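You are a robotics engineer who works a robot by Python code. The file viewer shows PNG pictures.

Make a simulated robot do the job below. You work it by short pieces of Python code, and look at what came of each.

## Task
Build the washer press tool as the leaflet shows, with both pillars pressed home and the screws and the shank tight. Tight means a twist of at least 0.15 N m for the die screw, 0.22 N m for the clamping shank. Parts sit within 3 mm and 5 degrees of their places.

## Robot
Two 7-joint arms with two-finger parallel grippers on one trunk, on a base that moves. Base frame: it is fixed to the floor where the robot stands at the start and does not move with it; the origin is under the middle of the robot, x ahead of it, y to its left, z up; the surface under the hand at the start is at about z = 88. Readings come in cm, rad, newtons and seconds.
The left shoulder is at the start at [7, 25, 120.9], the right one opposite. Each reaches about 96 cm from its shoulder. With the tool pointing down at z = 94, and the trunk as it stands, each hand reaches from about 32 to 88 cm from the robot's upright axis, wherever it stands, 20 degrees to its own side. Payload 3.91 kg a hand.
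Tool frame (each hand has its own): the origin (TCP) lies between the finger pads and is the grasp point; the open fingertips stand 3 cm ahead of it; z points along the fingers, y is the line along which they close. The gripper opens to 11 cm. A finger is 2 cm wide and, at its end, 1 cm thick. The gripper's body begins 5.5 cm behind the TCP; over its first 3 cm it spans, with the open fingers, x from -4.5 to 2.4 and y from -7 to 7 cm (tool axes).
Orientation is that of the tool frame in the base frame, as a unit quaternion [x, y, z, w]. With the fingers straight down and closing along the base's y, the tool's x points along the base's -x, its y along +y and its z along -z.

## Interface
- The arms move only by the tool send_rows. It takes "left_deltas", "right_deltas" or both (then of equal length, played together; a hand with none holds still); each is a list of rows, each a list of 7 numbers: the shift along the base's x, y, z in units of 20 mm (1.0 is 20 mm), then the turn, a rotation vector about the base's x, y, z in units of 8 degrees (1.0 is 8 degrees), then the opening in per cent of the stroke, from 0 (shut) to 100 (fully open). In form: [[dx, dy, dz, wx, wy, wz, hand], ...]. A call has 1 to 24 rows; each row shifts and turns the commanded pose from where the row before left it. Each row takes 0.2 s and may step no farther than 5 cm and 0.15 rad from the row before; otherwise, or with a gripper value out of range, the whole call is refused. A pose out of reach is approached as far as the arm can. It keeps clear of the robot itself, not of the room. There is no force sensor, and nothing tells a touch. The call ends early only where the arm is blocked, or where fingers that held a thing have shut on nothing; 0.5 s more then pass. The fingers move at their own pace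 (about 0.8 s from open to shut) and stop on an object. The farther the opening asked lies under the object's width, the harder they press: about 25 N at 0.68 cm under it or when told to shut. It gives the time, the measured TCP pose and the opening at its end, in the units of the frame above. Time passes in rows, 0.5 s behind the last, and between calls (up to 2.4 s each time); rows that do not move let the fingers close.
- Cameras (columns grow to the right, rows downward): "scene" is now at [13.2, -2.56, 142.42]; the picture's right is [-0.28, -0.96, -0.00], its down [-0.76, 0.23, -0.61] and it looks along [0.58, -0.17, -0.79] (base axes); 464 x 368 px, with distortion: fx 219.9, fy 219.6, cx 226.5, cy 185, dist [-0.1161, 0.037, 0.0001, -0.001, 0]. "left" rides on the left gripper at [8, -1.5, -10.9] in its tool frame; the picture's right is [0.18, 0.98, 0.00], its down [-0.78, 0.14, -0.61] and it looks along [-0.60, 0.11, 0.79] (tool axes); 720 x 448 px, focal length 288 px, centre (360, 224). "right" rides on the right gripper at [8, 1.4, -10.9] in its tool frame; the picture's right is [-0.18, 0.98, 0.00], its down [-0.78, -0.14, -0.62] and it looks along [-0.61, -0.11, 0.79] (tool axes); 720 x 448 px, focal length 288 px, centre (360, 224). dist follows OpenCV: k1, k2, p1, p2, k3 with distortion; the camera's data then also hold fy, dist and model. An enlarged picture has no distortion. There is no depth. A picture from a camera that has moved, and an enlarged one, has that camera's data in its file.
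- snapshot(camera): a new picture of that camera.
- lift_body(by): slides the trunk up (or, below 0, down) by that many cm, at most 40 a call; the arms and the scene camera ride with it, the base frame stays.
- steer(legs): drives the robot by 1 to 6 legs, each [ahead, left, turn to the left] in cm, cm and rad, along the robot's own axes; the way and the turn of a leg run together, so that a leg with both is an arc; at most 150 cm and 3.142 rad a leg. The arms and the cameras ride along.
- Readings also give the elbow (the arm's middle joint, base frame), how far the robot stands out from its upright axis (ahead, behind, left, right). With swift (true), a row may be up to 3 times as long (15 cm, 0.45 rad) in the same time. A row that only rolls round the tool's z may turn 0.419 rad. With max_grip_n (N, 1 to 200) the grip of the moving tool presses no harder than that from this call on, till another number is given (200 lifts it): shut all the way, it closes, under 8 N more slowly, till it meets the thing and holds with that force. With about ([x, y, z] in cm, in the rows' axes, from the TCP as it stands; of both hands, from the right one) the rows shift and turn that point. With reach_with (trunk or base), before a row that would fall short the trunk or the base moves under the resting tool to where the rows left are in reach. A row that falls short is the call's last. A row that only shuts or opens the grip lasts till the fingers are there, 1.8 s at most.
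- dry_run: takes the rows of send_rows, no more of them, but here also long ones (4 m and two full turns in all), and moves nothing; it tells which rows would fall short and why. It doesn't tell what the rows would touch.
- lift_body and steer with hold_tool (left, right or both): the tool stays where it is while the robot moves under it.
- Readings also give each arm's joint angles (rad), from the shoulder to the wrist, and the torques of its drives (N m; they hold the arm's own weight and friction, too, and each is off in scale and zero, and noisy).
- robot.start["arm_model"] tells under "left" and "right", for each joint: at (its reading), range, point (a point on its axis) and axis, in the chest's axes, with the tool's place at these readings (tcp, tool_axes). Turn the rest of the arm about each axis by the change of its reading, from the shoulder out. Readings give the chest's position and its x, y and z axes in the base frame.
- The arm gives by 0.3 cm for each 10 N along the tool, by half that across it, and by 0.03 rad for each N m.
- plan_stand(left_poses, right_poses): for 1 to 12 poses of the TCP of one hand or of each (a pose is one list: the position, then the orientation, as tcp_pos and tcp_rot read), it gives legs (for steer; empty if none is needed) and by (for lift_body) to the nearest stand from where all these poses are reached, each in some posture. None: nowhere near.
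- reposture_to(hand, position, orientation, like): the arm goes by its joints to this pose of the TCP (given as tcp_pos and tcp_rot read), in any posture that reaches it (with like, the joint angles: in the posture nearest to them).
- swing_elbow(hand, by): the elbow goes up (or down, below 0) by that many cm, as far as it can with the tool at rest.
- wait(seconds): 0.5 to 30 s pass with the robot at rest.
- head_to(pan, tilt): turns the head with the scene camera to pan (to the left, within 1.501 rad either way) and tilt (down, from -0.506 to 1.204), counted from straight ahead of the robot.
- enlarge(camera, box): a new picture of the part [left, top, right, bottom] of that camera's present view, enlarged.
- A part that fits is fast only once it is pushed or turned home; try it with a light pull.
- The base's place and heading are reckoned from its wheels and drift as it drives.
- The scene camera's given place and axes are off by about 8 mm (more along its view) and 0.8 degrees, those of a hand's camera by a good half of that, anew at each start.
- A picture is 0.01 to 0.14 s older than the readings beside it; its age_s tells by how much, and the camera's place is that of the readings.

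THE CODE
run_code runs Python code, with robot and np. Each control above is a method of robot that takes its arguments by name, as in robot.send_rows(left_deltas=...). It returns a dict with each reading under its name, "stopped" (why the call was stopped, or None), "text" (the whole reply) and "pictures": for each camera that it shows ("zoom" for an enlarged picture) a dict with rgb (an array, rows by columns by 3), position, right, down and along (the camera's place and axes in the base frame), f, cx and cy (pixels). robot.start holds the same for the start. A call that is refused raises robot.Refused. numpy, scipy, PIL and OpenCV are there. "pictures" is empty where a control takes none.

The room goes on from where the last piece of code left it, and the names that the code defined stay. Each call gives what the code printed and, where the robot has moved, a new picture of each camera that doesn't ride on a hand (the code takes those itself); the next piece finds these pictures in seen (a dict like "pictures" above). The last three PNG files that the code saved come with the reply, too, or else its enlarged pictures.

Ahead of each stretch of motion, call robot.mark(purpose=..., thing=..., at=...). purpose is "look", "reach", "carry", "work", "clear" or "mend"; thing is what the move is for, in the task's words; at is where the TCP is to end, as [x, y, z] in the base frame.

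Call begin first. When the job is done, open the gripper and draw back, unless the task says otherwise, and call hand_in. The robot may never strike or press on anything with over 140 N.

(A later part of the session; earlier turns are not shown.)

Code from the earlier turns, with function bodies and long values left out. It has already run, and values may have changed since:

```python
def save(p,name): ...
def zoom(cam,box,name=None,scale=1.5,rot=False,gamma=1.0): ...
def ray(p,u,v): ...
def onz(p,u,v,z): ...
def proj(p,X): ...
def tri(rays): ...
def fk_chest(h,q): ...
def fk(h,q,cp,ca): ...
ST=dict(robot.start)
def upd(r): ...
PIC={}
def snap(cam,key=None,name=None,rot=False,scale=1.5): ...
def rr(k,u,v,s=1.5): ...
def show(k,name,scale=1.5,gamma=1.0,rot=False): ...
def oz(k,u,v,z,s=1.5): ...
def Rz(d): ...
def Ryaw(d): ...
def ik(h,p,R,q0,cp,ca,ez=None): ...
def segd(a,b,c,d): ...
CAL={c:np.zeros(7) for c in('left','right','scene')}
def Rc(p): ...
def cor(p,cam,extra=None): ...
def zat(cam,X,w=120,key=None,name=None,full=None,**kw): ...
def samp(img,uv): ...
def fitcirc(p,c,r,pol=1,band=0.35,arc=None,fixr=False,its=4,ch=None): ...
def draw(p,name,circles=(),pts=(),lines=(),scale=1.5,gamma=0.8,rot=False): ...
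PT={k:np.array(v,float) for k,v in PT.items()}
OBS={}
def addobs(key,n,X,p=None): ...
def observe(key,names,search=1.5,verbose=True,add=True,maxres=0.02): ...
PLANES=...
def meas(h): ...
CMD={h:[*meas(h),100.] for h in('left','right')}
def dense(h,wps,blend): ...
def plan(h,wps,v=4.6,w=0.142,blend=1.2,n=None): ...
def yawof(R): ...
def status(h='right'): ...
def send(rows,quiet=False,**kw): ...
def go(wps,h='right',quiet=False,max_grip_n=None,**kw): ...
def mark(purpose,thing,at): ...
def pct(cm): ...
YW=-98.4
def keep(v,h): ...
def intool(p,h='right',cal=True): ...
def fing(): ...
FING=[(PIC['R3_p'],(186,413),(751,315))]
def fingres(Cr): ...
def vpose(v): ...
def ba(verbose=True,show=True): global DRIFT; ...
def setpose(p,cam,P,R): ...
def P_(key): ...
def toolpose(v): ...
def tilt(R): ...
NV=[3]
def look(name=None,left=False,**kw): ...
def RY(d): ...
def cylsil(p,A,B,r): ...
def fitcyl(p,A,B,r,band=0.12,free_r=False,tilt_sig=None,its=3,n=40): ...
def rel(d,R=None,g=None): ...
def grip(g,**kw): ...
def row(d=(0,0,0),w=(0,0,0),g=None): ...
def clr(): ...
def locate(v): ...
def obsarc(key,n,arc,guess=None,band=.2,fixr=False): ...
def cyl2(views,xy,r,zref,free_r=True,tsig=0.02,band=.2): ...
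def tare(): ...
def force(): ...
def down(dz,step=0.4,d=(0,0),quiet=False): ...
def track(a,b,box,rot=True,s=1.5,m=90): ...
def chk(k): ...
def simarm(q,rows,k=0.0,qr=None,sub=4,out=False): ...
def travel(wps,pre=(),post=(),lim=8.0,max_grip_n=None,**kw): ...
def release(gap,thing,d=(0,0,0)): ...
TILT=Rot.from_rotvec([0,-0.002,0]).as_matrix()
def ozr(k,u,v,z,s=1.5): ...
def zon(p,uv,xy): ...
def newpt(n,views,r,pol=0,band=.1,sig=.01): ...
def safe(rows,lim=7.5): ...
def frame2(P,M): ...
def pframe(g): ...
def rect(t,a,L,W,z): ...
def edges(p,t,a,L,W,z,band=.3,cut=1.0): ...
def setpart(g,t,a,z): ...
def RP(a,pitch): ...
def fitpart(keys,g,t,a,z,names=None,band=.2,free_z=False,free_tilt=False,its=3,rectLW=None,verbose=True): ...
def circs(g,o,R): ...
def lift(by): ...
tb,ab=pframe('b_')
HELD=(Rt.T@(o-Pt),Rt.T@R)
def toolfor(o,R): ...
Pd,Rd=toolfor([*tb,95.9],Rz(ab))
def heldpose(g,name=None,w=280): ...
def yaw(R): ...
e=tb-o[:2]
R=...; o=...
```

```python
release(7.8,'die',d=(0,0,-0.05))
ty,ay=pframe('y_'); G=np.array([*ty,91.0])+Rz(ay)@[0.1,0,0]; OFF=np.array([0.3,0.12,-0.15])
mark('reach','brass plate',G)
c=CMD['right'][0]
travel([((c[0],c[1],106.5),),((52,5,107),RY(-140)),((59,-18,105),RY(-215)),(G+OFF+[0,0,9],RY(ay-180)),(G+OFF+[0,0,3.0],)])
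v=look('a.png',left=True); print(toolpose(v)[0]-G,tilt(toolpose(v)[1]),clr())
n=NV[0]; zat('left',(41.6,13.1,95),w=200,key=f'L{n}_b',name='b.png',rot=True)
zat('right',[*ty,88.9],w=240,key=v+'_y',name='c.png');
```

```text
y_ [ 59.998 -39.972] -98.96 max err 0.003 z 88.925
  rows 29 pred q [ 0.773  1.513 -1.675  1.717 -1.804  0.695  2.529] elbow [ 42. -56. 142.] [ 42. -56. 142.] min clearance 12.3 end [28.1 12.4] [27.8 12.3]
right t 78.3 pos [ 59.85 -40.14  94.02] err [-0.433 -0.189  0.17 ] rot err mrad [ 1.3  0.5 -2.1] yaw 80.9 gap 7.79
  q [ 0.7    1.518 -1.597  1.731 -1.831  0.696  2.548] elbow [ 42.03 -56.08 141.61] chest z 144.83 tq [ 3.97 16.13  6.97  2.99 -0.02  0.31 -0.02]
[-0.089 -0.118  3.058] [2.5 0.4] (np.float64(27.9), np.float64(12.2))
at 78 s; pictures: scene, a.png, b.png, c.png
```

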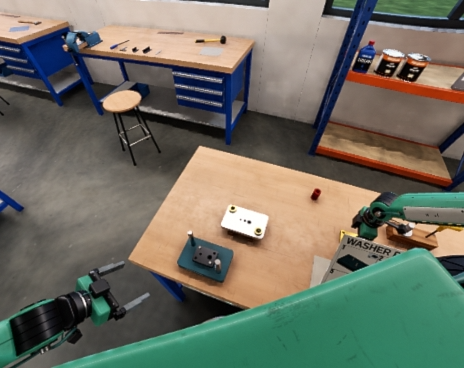

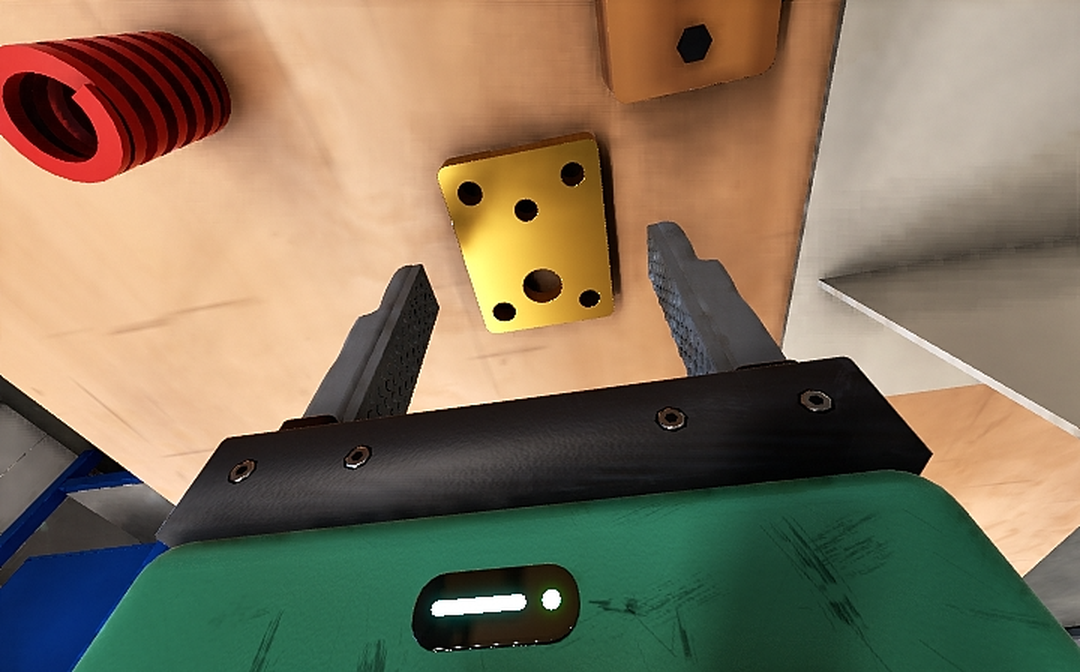

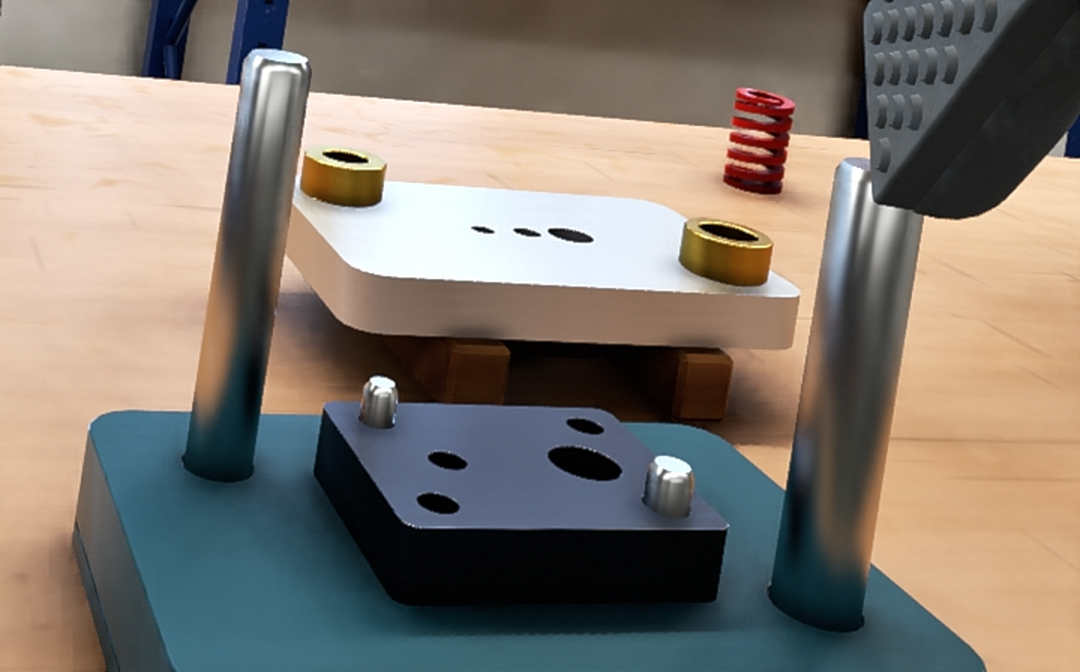

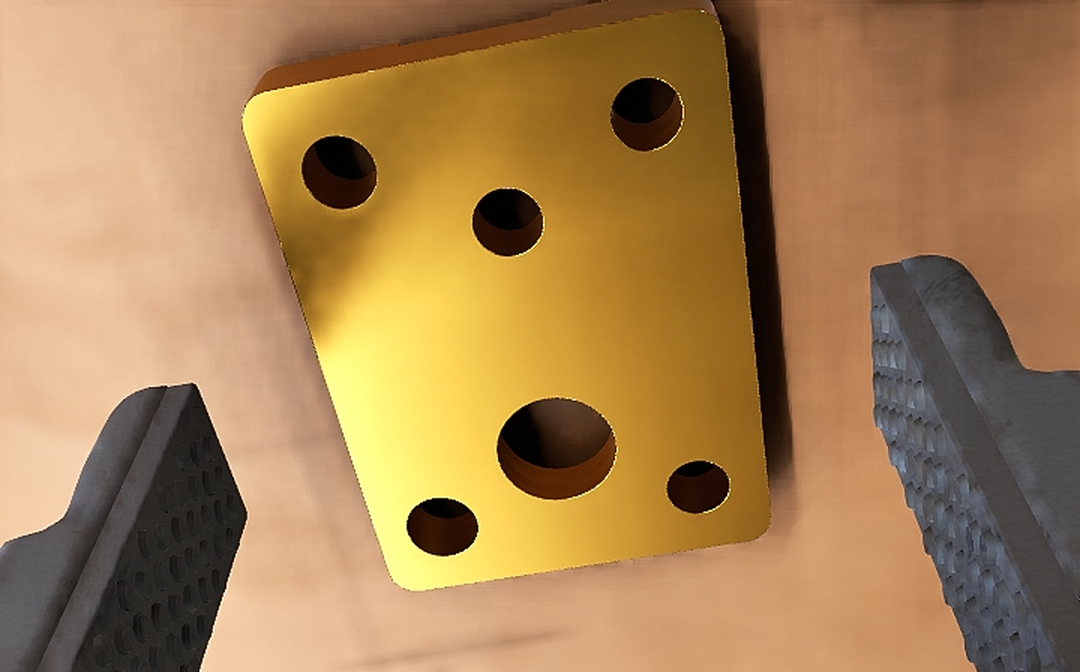

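```python
observe(v+'_y','y_',search=.4)
FING.append((PIC[v+'_y'],(195,383),(871,267)))
import time; t0=time.time(); ba(('y_1','b_','t_h','w_','u_','k_')); print(time.time()-t0,fingres(CAL['right']))
ty,ay=pframe('y_'); tb,ab=pframe('b_'); G=np.array([*ty,PT['y_1'][2]+2.1])+Rz(ay)@[0.1,0,0]
e=G-toolpose(v)[0]; print(e)
```

```text
R21_y y_B [ 60.358 -38.203  88.925] r 0.849 res 0.003 n 72 
R21_y y_S [ 59.826 -41.592  88.925] r 0.447 res 0.003 n 72 
R21_y y_1 [ 57.774 -42.291  88.923] r 0.430 res 0.003 n 72 
R21_y y_2 [ 58.621 -36.907  88.924] r 0.453 res 0.004 n 72 
R21_y y_3 [ 62.409 -37.502  88.926] r 0.533 res 0.003 n 72 
R21_y y_4 [ 61.564 -42.888  88.925] r 0.460 res 0.003 n 72 
rms 0.44 worst [(('R6', 'b_S'), [-0.5, -2.5]), (('R6', 'b_sB'), [0.9, 2.2]), (('R11', 'b_B'), [0.1, -1.5])]
left mrad [-0.007  7.425 -7.608] cm [-0.113  0.117  0.915] f 0.0002 | sd [0.66  0.647 0.569] [0.044 0.067 0.053]
right mrad [-3.944  3.045  5.513] cm [0.064 0.22  0.341] f 0.0008 | sd [0.617 0.678 0.587] [0.021 0.037 0.06 ]
view noise rms mrad 0.43 cm 0.036
b_B [37.835  7.566 90.728] [0.026 0.03  0.06 ]
b_S [45.458 18.613 90.728] [0.028 0.033 0.06 ]
b_sA [43.155 10.154 90.728] [0.026 0.03  0.06 ]
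b_sB [40.143 16.038 90.722] [0.028 0.032 0.059]
k_top [ 65.528 -60.881  97.047] [0.04  0.042 0.068]
t_hb [57.992  0.09  91.962] [0.024 0.028 0.061]
t_hc [58.231  1.774 91.962] [0.025 0.028 0.061]
t_hs [58.469  3.458 91.961] [0.025 0.029 0.061]
u_B [ 51.174 -62.387  94.852] [0.04  0.042 0.069]
u_S [ 51.798 -57.921  94.86 ] [0.038 0.039 0.068]
w_B [39.385 10.692 93.256] [0.027 0.031 0.06 ]
y_1 [ 57.729 -42.332  88.948] [0.031 0.031 0.063]
0.2589547634124756 [-0.245  0.219 -0.186  0.145 -0.189  0.016]
y_ [ 60.026 -39.961] -98.97 max err 0.002 z 88.949
b_ [41.648 13.093] 81.96 max err 0.006 z 90.722
[ 0.164  0.147 -2.935]
at 78 s; pictures: none, as the robot has not moved
```

```python
PT['w_S']=np.array([*(tb+Rz(ab)[:2,:2]@[2.7,-1.9]),PT['w_B'][2]]); ZB=90.727
travel([rel((0.11,0.1,-2.95),None,pct(6.8))],post=[row(g=0)],v=1.5)
assert 5.4<ST['right_finger_gap']<5.9
v=look(); Pt,Rt=toolpose(v); zat('right',[*ty,88.95],w=260,key=v+'_d'); o,R=fitpart([v+'_d'],'y_',ty,ay,88.95,band=.3,free_z=True,free_tilt=True,its=4)
HELD=(Rt.T@(o-Pt),Rt.T@R); print(HELD[0])
Pd,Rd=toolfor([*tb,93.26+1.2+0.5],Rz(ab)); OFF=np.array([0.33,0.12,-0.12])
mark('carry','brass plate',Pd-[0,0,1.2])
travel([rel((0,0,9)),((59,-18,105),RY(-215)),((52,5,107),RY(-140)),((*(Pd+OFF)[:2],106.5),TILT@Rd),(Pd+OFF+[0,0,3],),(Pd+OFF+[0,0,.5],)],post=[row((0,0,-.3)),row((0,0,-.2))]); tare()
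o,R=heldpose('y_','a.png',w=260); e=tb-o[:2]; print(e,ab-yaw(R),clr())
zat('left',(41.6,13.1,94),w=170,name='b.png',rot=True);
```

```text
rows 5 pred q [ 0.676  1.458 -1.616  1.663 -1.841  0.653  2.555] elbow [ 43. -55. 140.] [ 43. -55. 140.] min clearance 11.2 end [26.  11.2] [25.9 11.2]
right t 80.2 pos [ 60.04 -40.05  91.01] err [-0.353 -0.199  0.11 ] rot err mrad [ 1.5  3.3 -2.1] yaw 80.9 gap 5.82
  q [ 0.749  1.457 -1.695  1.658 -1.826  0.646  2.546] elbow [ 43.6  -54.92 140.07] chest z 144.95 tq [ 4.32 15.84  6.48  2.69 -0.15  0.36  0.05]
y_ origin [ 60.126 -39.99   88.892] yaw -98.99 normal mrad [0.1 0. ] dr 0.001 res 0.0026
[-0.121 -0.006  2.113]
  rows 30 pred q [ 1.077  0.404 -1.808  1.851 -2.143  1.319  0.635] elbow [ 57. -19. 127.] [ 55. -20. 124.] min clearance 12.0 end [17.  17.1] [13.9 14. ]
right t 87.7 pos [41.68 13.34 97.03] err [-0.32   0.004  0.077] rot err mrad [-5.1  1.8 -1.7] yaw -98.3 gap 5.82
  q [ 1.087  0.4   -1.822  1.852 -2.143  1.311  0.648] elbow [ 56.83 -18.73 126.88] chest z 144.95 tq [14.53  1.81  9.46  9.11  0.03  0.12 -0.13]
locate R23 3 pts, maxres 0.2 mrad [-0.1 -0.2 -0.2] cm [ 0.009 -0.023  0.038]
y_ origin [41.64  13.142 94.985] yaw 81.77 normal mrad [-1.6  3.7] dr -0.004 res 0.0020
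[ 0.009 -0.049] 0.19295590498002468 (np.float64(17.5), np.float64(17.6))
at 88 s; pictures: scene, a.png, b.png
```

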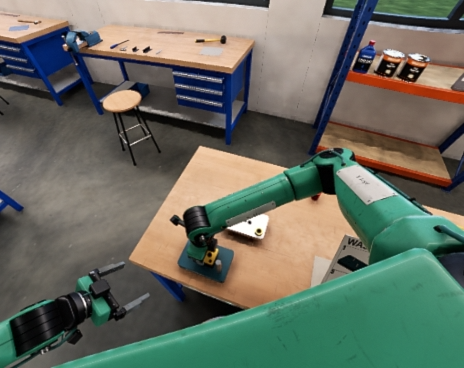

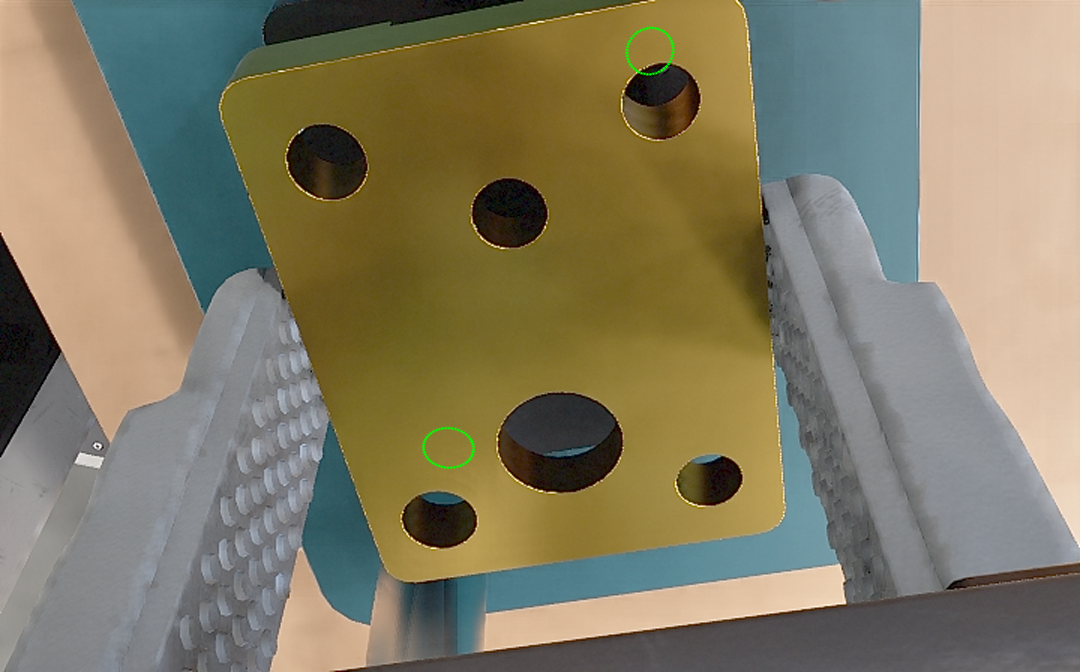

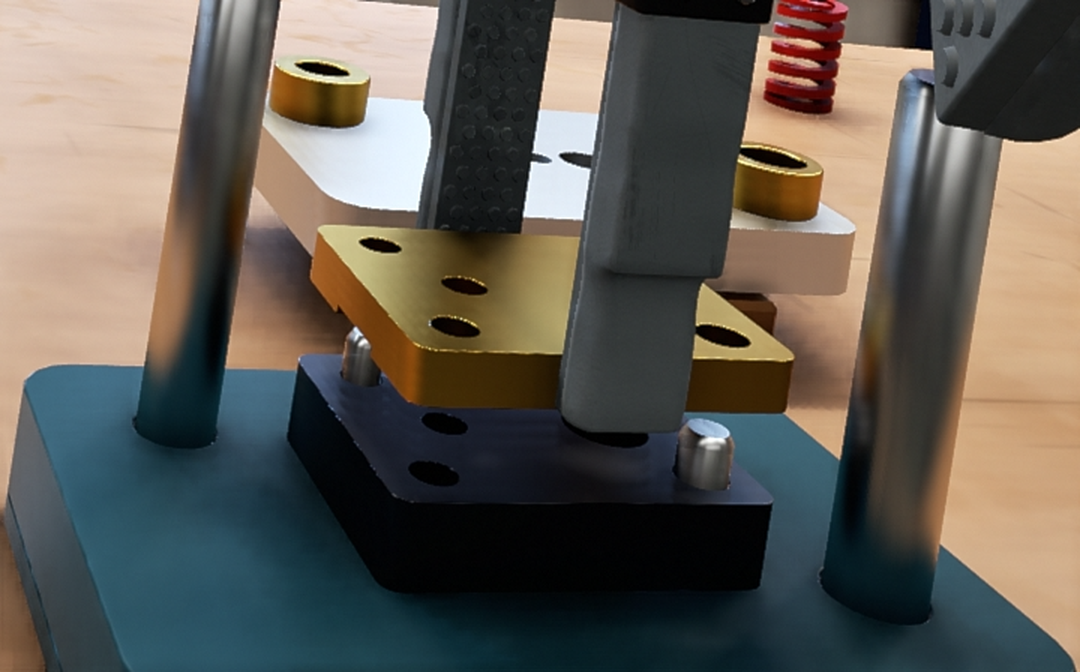

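```python
send({'right':[row((0,-0.03,-0.3),(0,0,0.002))]+[row((0,0,-0.21))]*5}); force()
o,R=heldpose('y_','a.png',w=260); print(tb-o[:2],ab-yaw(R))
zat('left',(41.6,13.1,94),w=170,name='b.png',rot=True);
```

```text
right t 89.2 pos [41.66 13.29 95.82] err [-0.34  -0.016  0.217] rot err mrad [-5.1  1.8 -3.7] yaw -98.3 gap 5.82
  q [ 1.068  0.396 -1.833  1.829 -2.162  1.29   0.639] elbow [ 56.58 -18.65 126.28] chest z 144.95 tq [13.8   2.24  8.43  8.85  0.27  0.6   0.  ]
  force on tool N [0.1 2.1 0.9] dtq7 0.13
locate R24 3 pts, maxres 0.6 mrad [ 0.4  0.1 -0.3] cm [-0.011 -0.035 -0.038]
y_ origin [41.642 13.106 93.633] yaw 81.84 normal mrad [-1.5  2.9] dr -0.003 res 0.0031
[ 0.006 -0.013] 0.11608717130978619
at 89 s; pictures: scene, a.png, b.png
```

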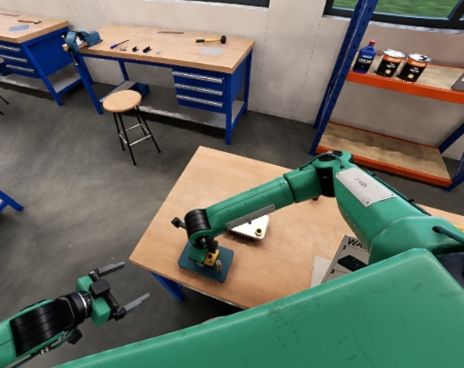

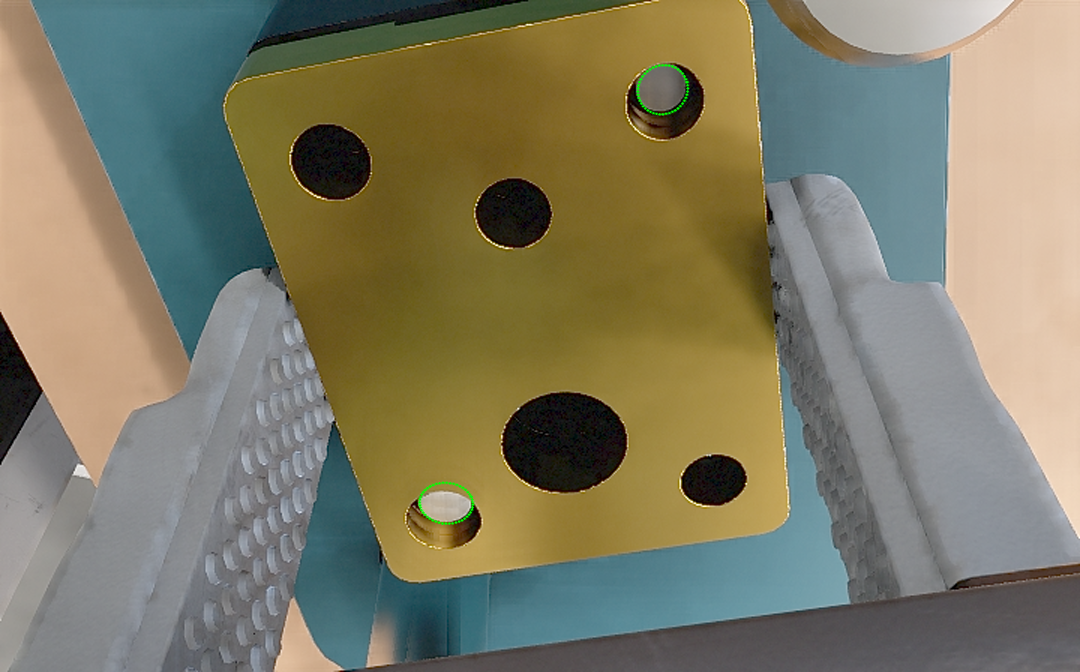

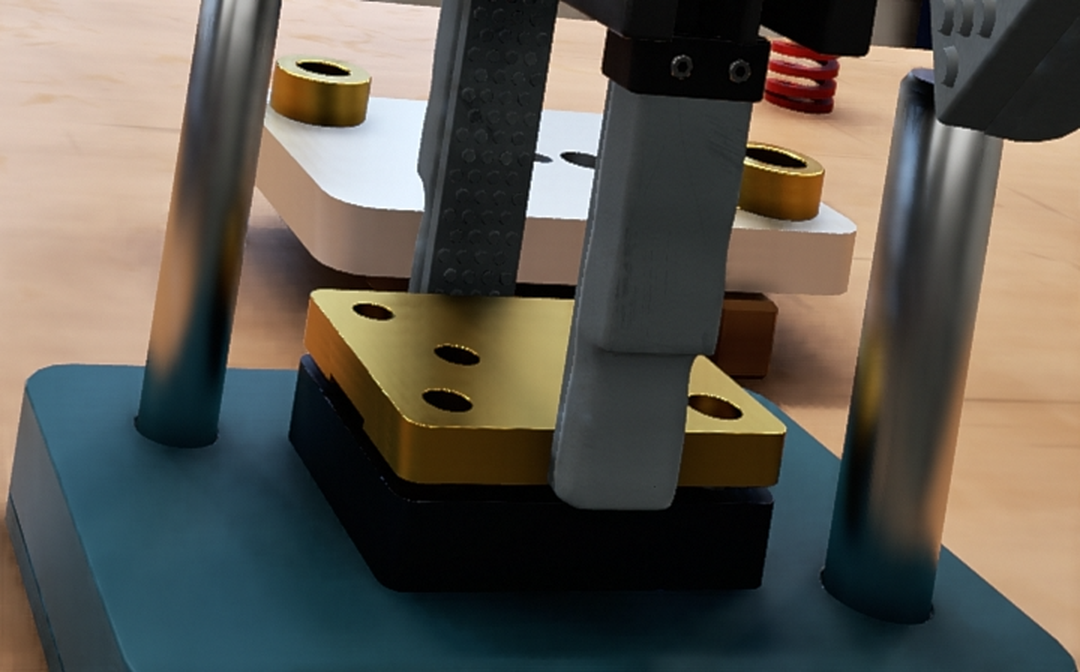

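```python
down(0.38,0.19)
o,R=heldpose('y_','a.png',w=260); print(tb-o[:2],ab-yaw(R))
zat('left',(41.6,13.1,94),w=170,name='b.png',rot=True);
```

```text
right t 89.9 pos [41.66 13.17 95.5 ] err [-0.34  -0.136  0.277] rot err mrad [-5.1  1.8 -3.7] yaw -98.3 gap 5.82
  q [ 1.063  0.396 -1.834  1.822 -2.166  1.286  0.637] elbow [ 56.45 -18.87 126.37] chest z 144.95 tq [13.33  2.3   7.43  8.81  0.52  1.1   0.1 ]
  force on tool N [0.4 4.3 1.1] dtq7 0.23
locate R25 3 pts, maxres 0.6 mrad [ 0.5  0.1 -0.4] cm [-0.025  0.013 -0.018]
y_ origin [41.654 13.089 93.307] yaw 81.83 normal mrad [-2.2  2.1] dr -0.005 res 0.0029
[-0.006  0.004] 0.1315338460794635
at 90 s; pictures: scene, a.png, b.png
```

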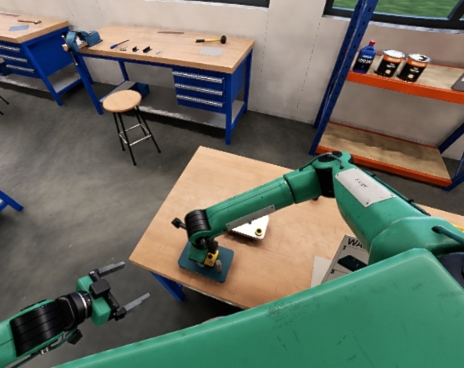

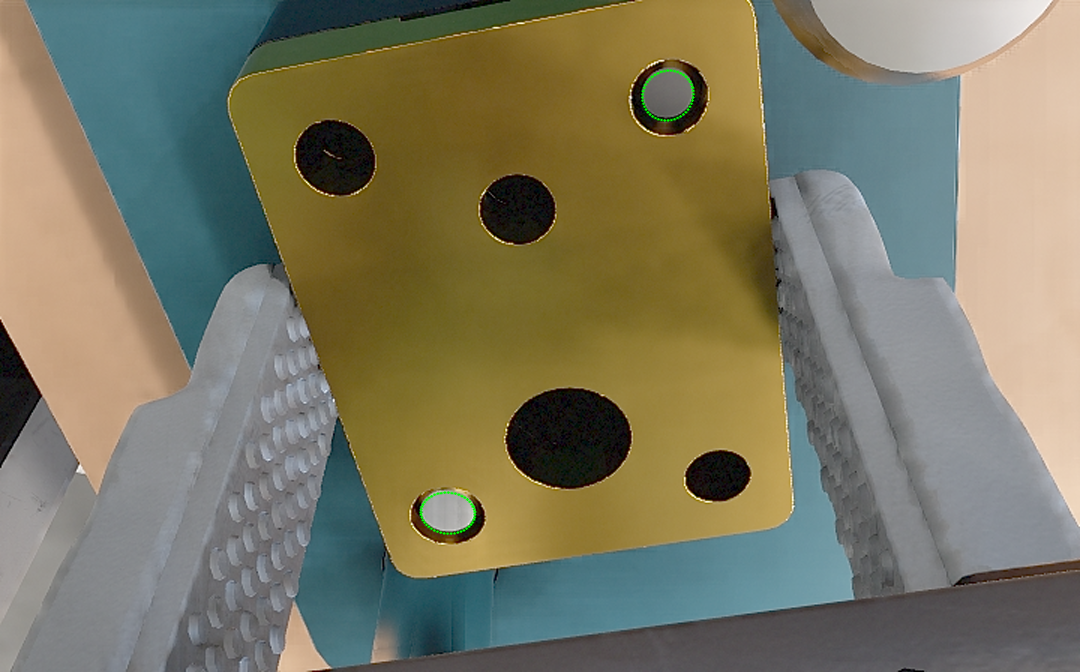

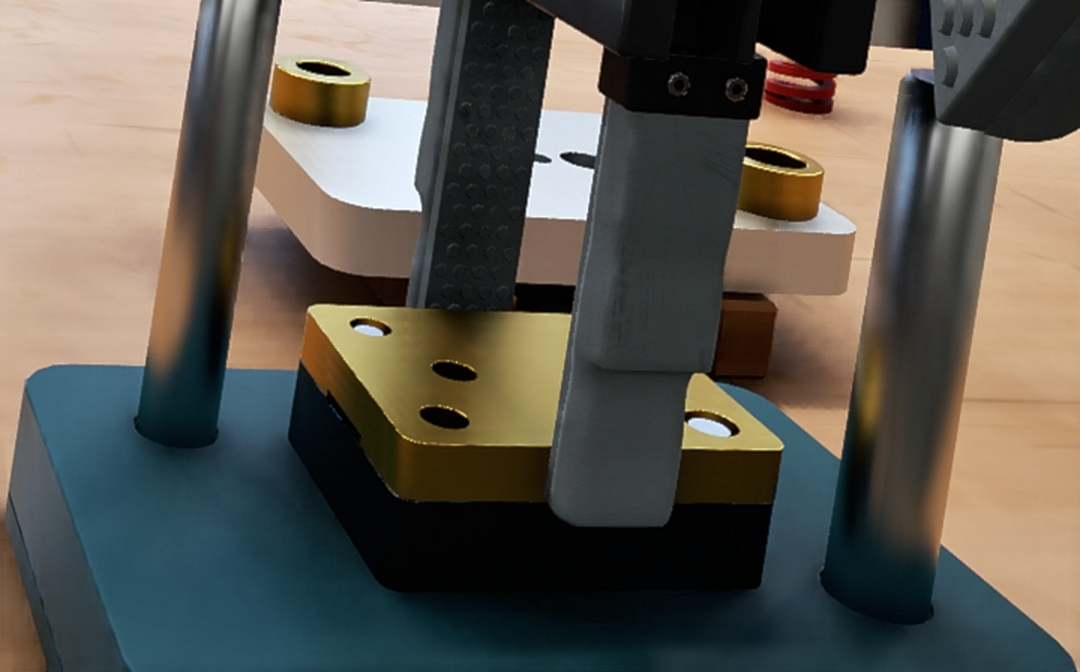

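```python
for n_ in [k for k in list(PT) if k.startswith('y_')]:
    PT['o'+n_]=PT[n_]
    for (w,m) in list(OBS):
        if m==n_: OBS[(w,'o'+n_)]=OBS.pop((w,m))
PLANES.append(['oy_1','oy_2','oy_3','oy_4','oy_B','oy_S'])
setpart('y_',o[:2],yaw(R),93.32)
G=np.array([50.48,-67.30,95.12]); OFF=np.array([0.33,0.14,-0.12]); c=CMD['right'][0]
release(7.4,'brass plate')
wps=[((c[0],c[1],106),),((54,0,107),RY(YW),pct(5)),((58.5,-22,107),None,pct(3)),((55,-50,106),),(G+OFF+[0.5,2,9],),(G+OFF+[0,0,4],None,pct(2.8))]
safe(plan('right',wps+[(G+OFF,)]))
mark('reach','die screw',G)
travel(wps,lim=7.5)
v=look('a.png',left=True); print(toolpose(v)[0]-G,tilt(toolpose(v)[1]),clr())
zat('right',(50.2,-69,92.5),w=130,key=v+'_s',name='b.png',gamma=.6);
```

```text
rows 25 pred q [ 1.436  1.851 -2.482  1.369 -1.175  0.575 -1.655] elbow [ 30. -61. 145.] [ 34. -60. 147.] min clearance 7.4 end [33.3  7.4] [34.   7.8]
  rows 24 pred q [ 1.34   1.939 -2.28   1.449 -1.28   0.673 -1.6  ] elbow [ 27. -61. 147.] [ 31. -60. 149.] min clearance 9.5 end [36.2  9.5] [37.1  9.6]
right t 95.7 pos [ 50.49 -67.52  99.18] err [-0.32 -0.36  0.18] rot err mrad [-5.4  5.2 -0.6] yaw -98.4 gap 2.78
  q [ 1.319  1.937 -2.262  1.454 -1.285  0.675 -1.592] elbow [ 27.6  -61.36 146.74] chest z 144.78 tq [-4.12  7.73  6.87 -0.58 -0.09  0.09  0.02]
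[ 0.145 -0.237  4.057] [-2.6 -4.5] (np.float64(36.2), np.float64(9.5))
at 96 s; pictures: scene, a.png, b.png
```

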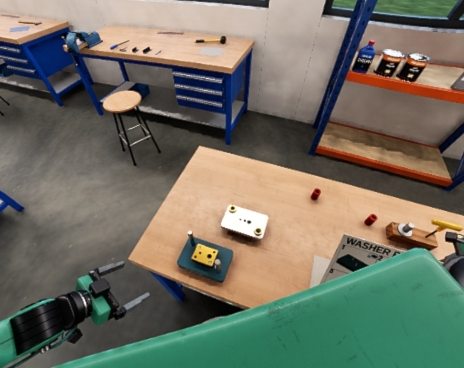

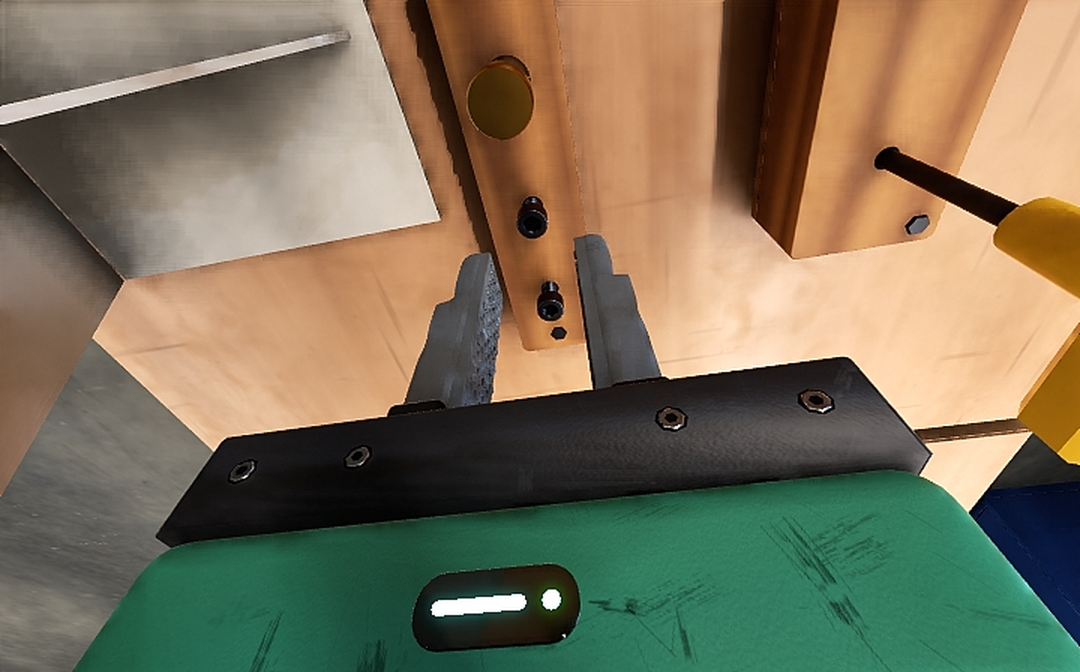

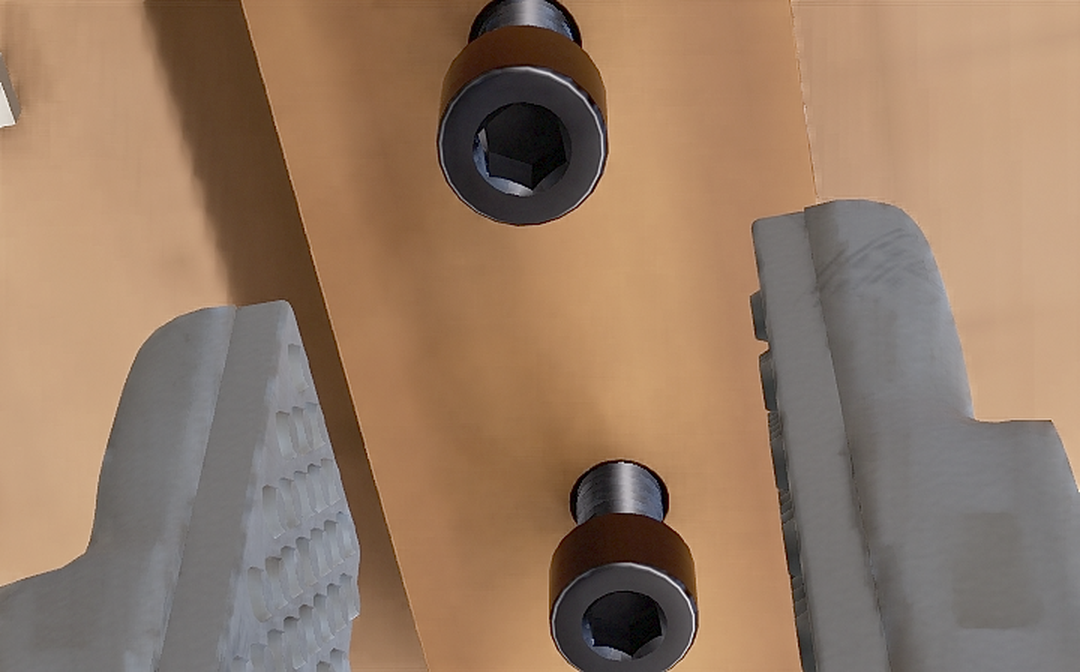

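```python
n=NV[0]; print(n)
zat('right',PT['u_B'],key=v+'_u'); p=P_(v+'_u'); f=fitcirc(p,PT['u_B'],1.01,0,band=.15); print(f['c'],f['r'],f['res']); addobs(v+'_u','u_B',f['c']); locate(v)
newpt('s_1',[(v+'_s',522,145),('R3_pu',631,524),('R9_pu',619,549)],.62,band=.05)
zat('left',(41.6,13.1,93),w=150,key=f'L{n}_b'); zat('left',PT['t_hc'],key=f'L{n}_t'); observe(f'L{n}_t',['t_hb','t_hc','t_hs'],search=.6,verbose=False,maxres=.025); observe(f'L{n}_b','y_',search=.5,verbose=False)
observe('R25_d',['y_2','y_4','y_B','y_S'],search=.2,verbose=False)
ba(('s_','u_','y_'),show=False)
p=P_(v+'_s'); f=fitcirc(p,oz(p,624,623,PT['s_1'][2]),.62,0,band=.05); PT['s_2']=f['c']; print('s2',f['c'],f['r'])
print(toolpose(v)[0])
zat('right',(64.3,-69.2,94.5),w=130,key=v+'_k',name='a.png',gamma=.5)
zat('right',PT['s_1'],key=v+'_s1'); draw(P_(v+'_s1'),'b.png',[(PT['s_1'],.62),(PT['s_1']-[0,0,.8],.65),(PT['s_1']*[1,1,0]+[0,0,90.75],.4)],gamma=.6);
```

```text
26
[ 51.2   -62.395  94.852] 1.0174334359429447 0.009762297213832039
locate R26 1 pts, maxres 0.0 mrad [ 0.   0.1 -0. ] cm [-0.025  0.008  0.002]
   R26_s r 0.630 res 0.015
   R3_pu r 0.636 res 0.012
   R9_pu r 0.582 res 0.019
s_1 [ 50.452 -67.361  92.65 ] [0.004 0.03  0.027]
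rms 0.44 worst [(('R6', 'b_S'), [-0.4, -2.5]), (('R6', 'b_sB'), [0.8, 2.1]), (('R3', 's_1'), [-0.7, -1.6])]
view noise rms mrad 0.42 cm 0.034
s_1 [ 50.456 -67.373  92.632] [0.039 0.063 0.09 ]
u_B [ 51.179 -62.389  94.843] [0.035 0.038 0.067]
u_S [ 51.802 -57.921  94.853] [0.033 0.036 0.067]
y_1 [43.91  15.518 93.335] [0.041 0.037 0.06 ]
y_2 [43.14  10.166 93.335] [0.033 0.036 0.06 ]
y_4 [40.15  16.055 93.334] [0.036 0.037 0.06 ]
y_B [41.402 11.428 93.335] [0.034 0.037 0.06 ]
y_S [41.885 14.794 93.335] [0.035 0.036 0.06 ]
s2 [ 49.813 -71.847  92.632] 0.637386050963348
[ 50.611 -67.529  99.201]
at 96 s; pictures: a.png, b.png
```

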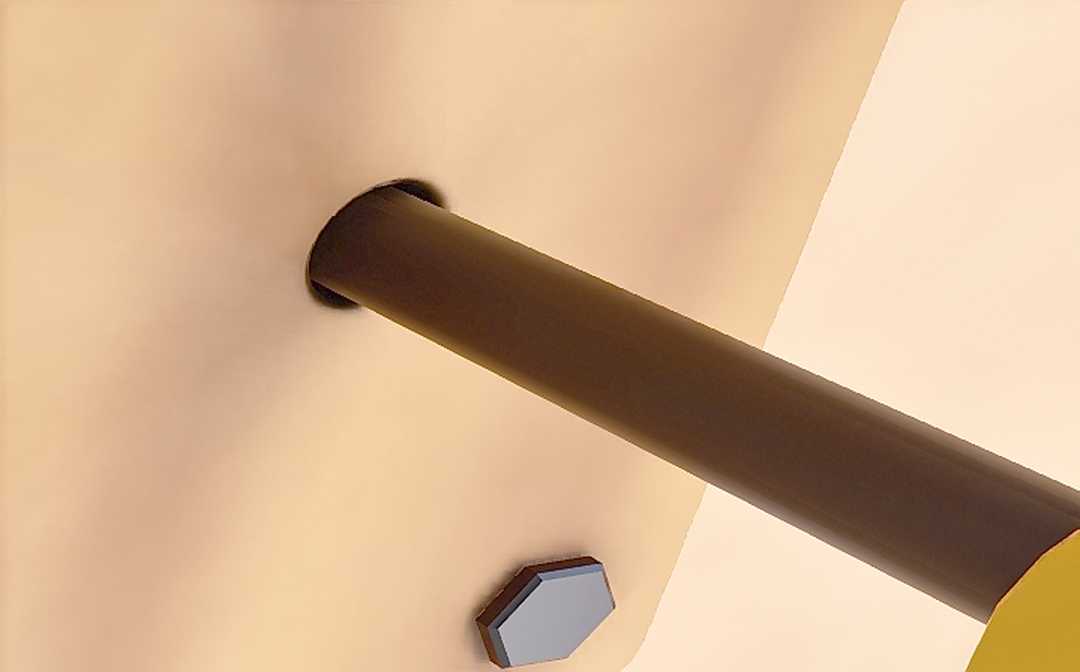

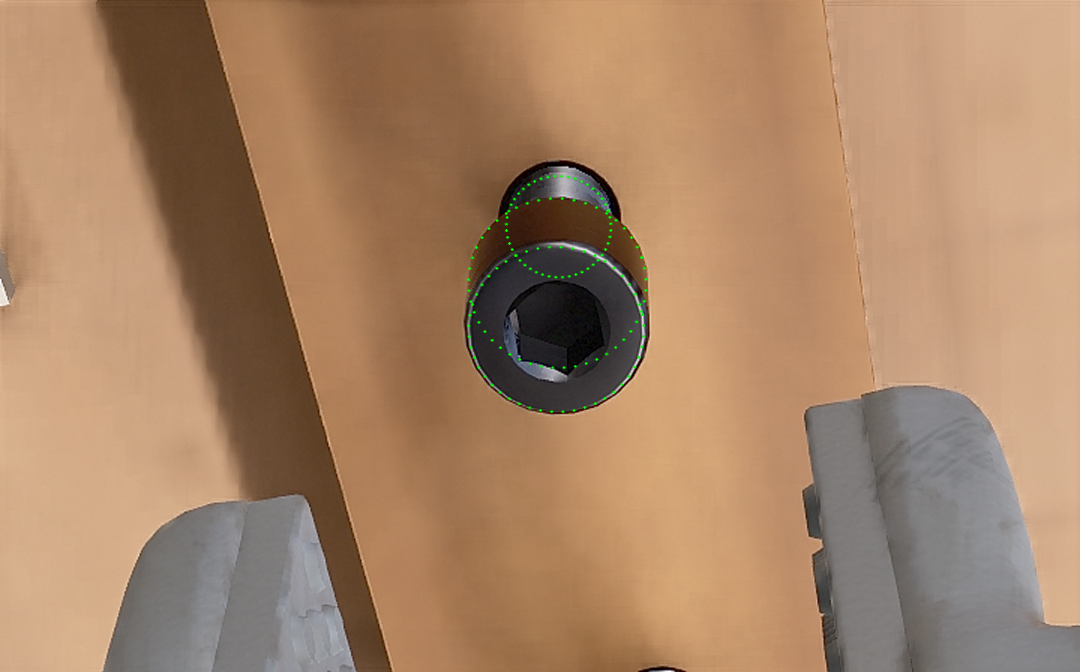

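```python
travel([((50.73,-67.12,94.93),None,pct(2.2))],v=1.6,lim=7.2)
def headintool(name='a.png',z0=2.4):
    v=look(); pt=intool(PIC[v]); u=proj(pt,np.array([0,0,3.])); z=zoom('right',[u[0]-60,u[1]-37,u[0]+60,u[1]+38]); PIC[v+'_h']=z; p=intool(z)
    best=None
    for dx in(-.2,0,.2):
      for dy in(-.2,0,.2):
        f=fitcirc(p,[dx,dy,z0],.62,0,band=.12)
        if abs(f['r']-.62)<.05 and (best is None or f['res']<best['res']): best=f
    f=best; print('head in tool',f['c'],'r %.3f res %.3f'%(f['r'],f['res'])); draw(p,name,[(f['c'],f['r']),(f['c']+[0,0,.8],.65)],gamma=.6); return v,f
v,f=headintool(); print(toolpose(v)[0])
```

```text
rows 5 pred q [ 1.408  1.848 -2.461  1.376 -1.182  0.573 -1.645] elbow [ 30. -61. 145.] [ 32. -61. 146.] min clearance 7.3 end [33.3  7.3] [33.5  7.4]
right t 98.1 pos [ 50.42 -67.3   95.1 ] err [-0.31 -0.18  0.17] rot err mrad [-1.7 -2.1 -2. ] yaw -98.5 gap 2.19
  q [ 1.36   1.833 -2.445  1.384 -1.141  0.543 -1.658] elbow [ 31.24 -60.88 145.27] chest z 144.88 tq [-3.27  6.82  4.69 -0.98  0.01  0.14  0.01]
head in tool [-0.063  0.058  2.4  ] r 0.638 res 0.010
[ 50.474 -67.239  95.065]
at 98 s; pictures: scene, a.png
```

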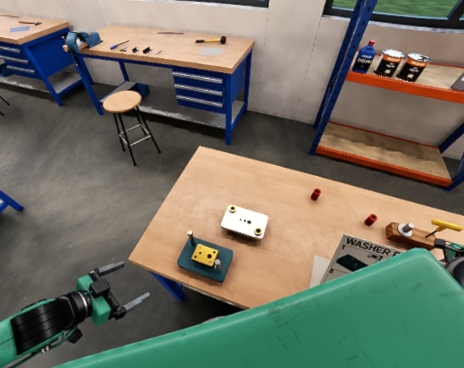

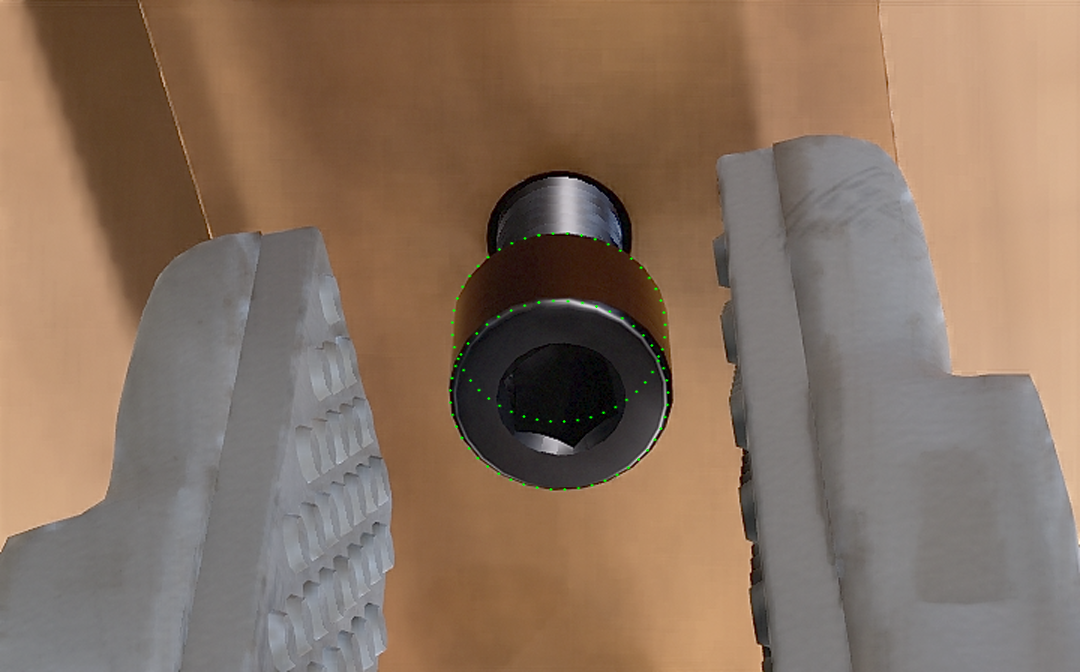

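```python
send({'right':[row((0.02,-0.04,0),g=pct(1.8)),row(g=0)]})
assert 1.0<ST['right_finger_gap']<1.4
HA=(PT['y_2']*[1,1,0]+PT['b_sA']*[1,1,0])/2+[0,0,93.33]; HB=(PT['y_4']*[1,1,0]+PT['b_sB']*[1,1,0])/2+[0,0,93.33]
TILT=np.eye(3); OFF=np.array([0.33,0.14,-0.12]); T=HA+[0,0,7.9]
wps=[rel((0,0,8)),((55,-50,107),),((58.5,-22,108),RY(-70)),((54,0,109),RY(0)),((*(T+OFF)[:2],109),RY(60)),(T+OFF+[0,0,0.5],RY(95))]
rows=plan('right',wps); q=ST['right_joint angles']; q7=[]
for r_ in rows: q,_=simarm(q,[r_]); q7.append(q[6])
print(np.array(q7).round(2))
if min(q7)>-2.95:
    mark('carry','die screw',HA+[0,0,4]); travel(wps,post=[row((0,0,-.3)),row((0,0,-.2))],lim=7.2); tare()
    v=look('a.png',left=True); n=NV[0]; print(toolpose(v)[0]-T,tilt(toolpose(v)[1]),clr())
    zat('left',HA+[-.8,1.5,1.5],key=f'L{n}_b',name='b.png',rot=True)
```

```text
right t 99.0 pos [ 50.39 -67.35  95.07] err [-0.36 -0.19  0.14] rot err mrad [-1.5  0.7 -2. ] yaw -98.5 gap 1.13
  q [ 1.321  1.822 -2.426  1.382 -1.108  0.531 -1.676] elbow [ 31.7  -60.4  145.34] chest z 144.83 tq [-2.62  7.75  4.69 -1.06 -0.09  0.28 -0.04]
[-1.64 -1.6  -1.5  -1.34 -1.18 -1.03 -0.92 -0.85 -0.79 -0.75 -0.71 -0.68 -0.7  -0.77 -0.85 -0.93 -1.01 -1.09 -1.18 -1.27 -1.37 -1.46 -1.55 -1.64
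 -1.73 -1.82 -1.91 -2.   -2.11 -2.25 -2.39 -2.53 -2.63 -2.68]
  rows 36 pred q [ 1.269  0.468 -1.939  1.972 -2.036  1.234 -2.68 ] elbow [ 60. -20. 133.] [ 59. -22. 131.] min clearance 8.1 end [22.8 22. ] [20.2 19.6]
right t 108.5 pos [ 43.19  10.21 101.24] err [-0.29 -0.09  0.13] rot err mrad [-2.8 -0.1 -3.8] yaw 94.8 gap 1.13
  q [ 1.234  0.482 -1.902  1.979 -2.061  1.271 -2.69 ] elbow [ 59.09 -21.04 132.15] chest z 144.79 tq [13.37  3.19  7.9   7.29 -0.16  0.15  0.01]
[ 0.037  0.01  -0.007] [ 0.4 -2.9] (np.float64(21.7), np.float64(21.0))
at 108 s; pictures: scene, a.png, b.png
```

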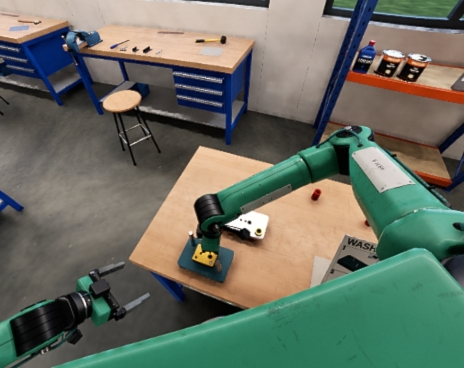

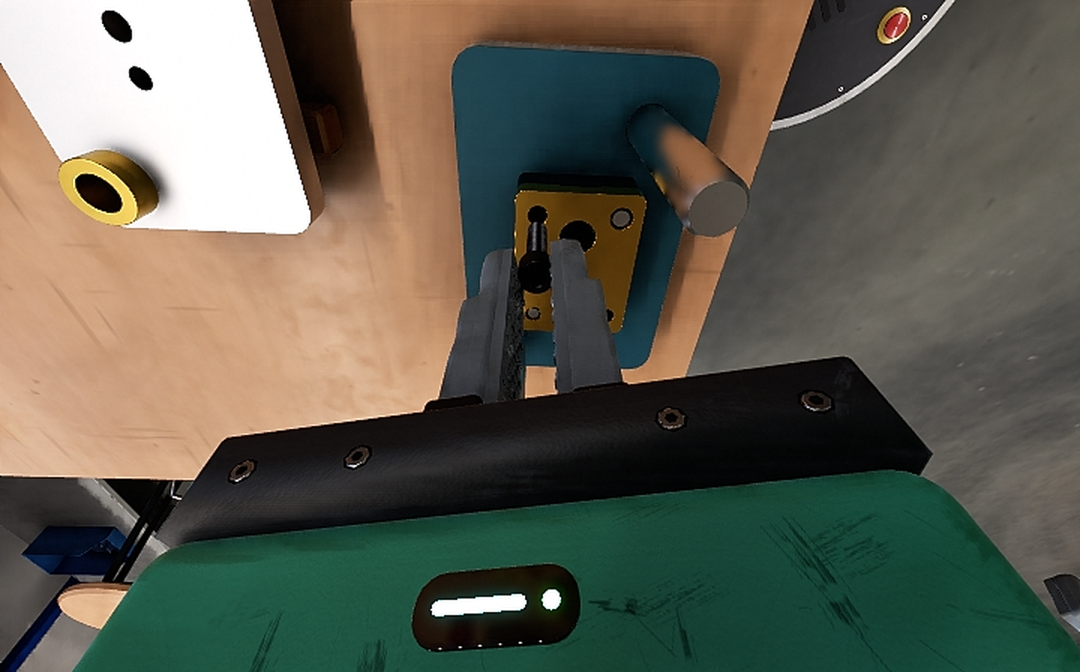

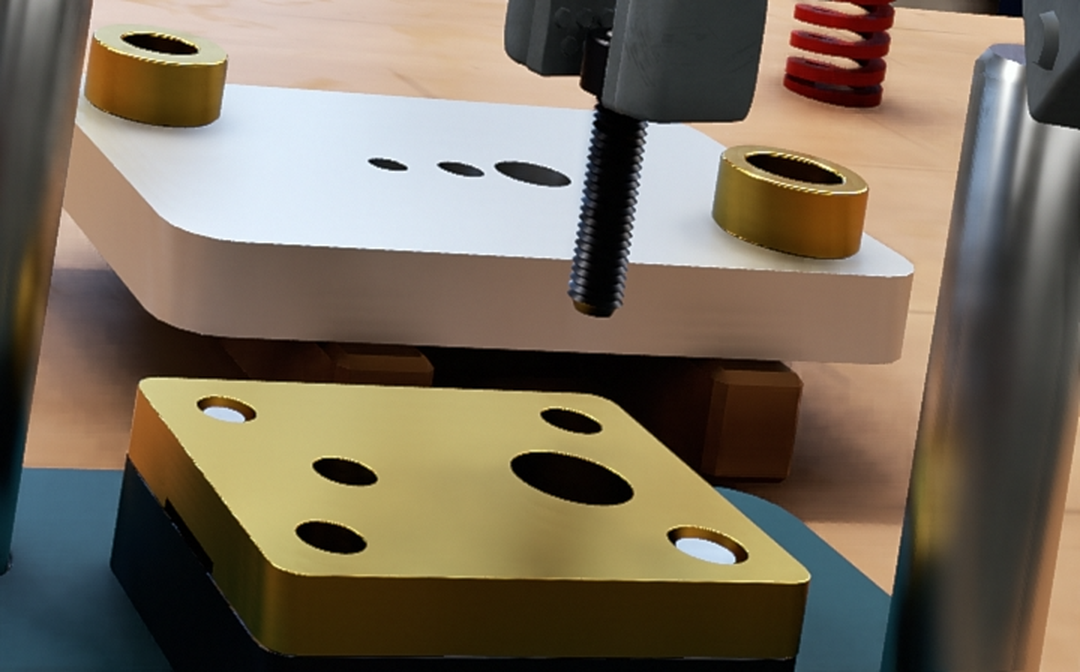

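```python
def locL(n,names=('y_2','y_4','y_B','y_S')):
    observe(f'L{n}_b',list(names),search=.5,verbose=False,maxres=.022); locate(f'L{n}')
locL(n)
zat('right',HA+[-1,0,1.5],w=130,key=v+'_b',name='a.png',gamma=.6); obsarc(v+'_b','y_2',(170,370),band=.15); obsarc(v+'_b','y_B',(170,370),band=.15)
zat('right',PT['t_hs'],key=v+'_t'); observe(v+'_t',['t_hc','t_hs'],search=.5,verbose=False); locate(v); print(toolpose(v)[0]-T,tilt(toolpose(v)[1]))
x=cyl2([(v+'_b',95.3,97.0),(f'L{n}_b',95.3,97.6)],HA,.37,95.0); print('off',x[:2]-HA[:2])
print('tip z',zon(P_(f'L{n}_b'),(720-594/1.5,448-308/1.5),x))
```

```text
locate L28 4 pts, maxres 0.7 mrad [-0.2 -0.3 -1.3] cm [-0.032 -0.067  0.086]
R28_b y_2 [43.154 10.157 93.335] r 0.449 res 0.002
R28_b y_B [41.421 11.416 93.335] r 0.838 res 0.002
locate R28 3 pts, maxres 0.5 mrad [-0.2 -0.4  0.1] cm [-0.022 -0.03   0.1  ]
[ 0.019 -0.022  0.091] [ 0.8 -3.1]
   R28_b [43.086  9.505 95.3  ] res 0.0092
   L28_b [42.904 10.288 95.3  ] res 0.0071
axis at z 95.0 [43.149 10.074] tilt mrad [18.5 -5. ] r 0.375 res 0.0114
off [-0.001 -0.086]
tip z [43.146 10.071 95.012]
at 108 s; pictures: a.png
```

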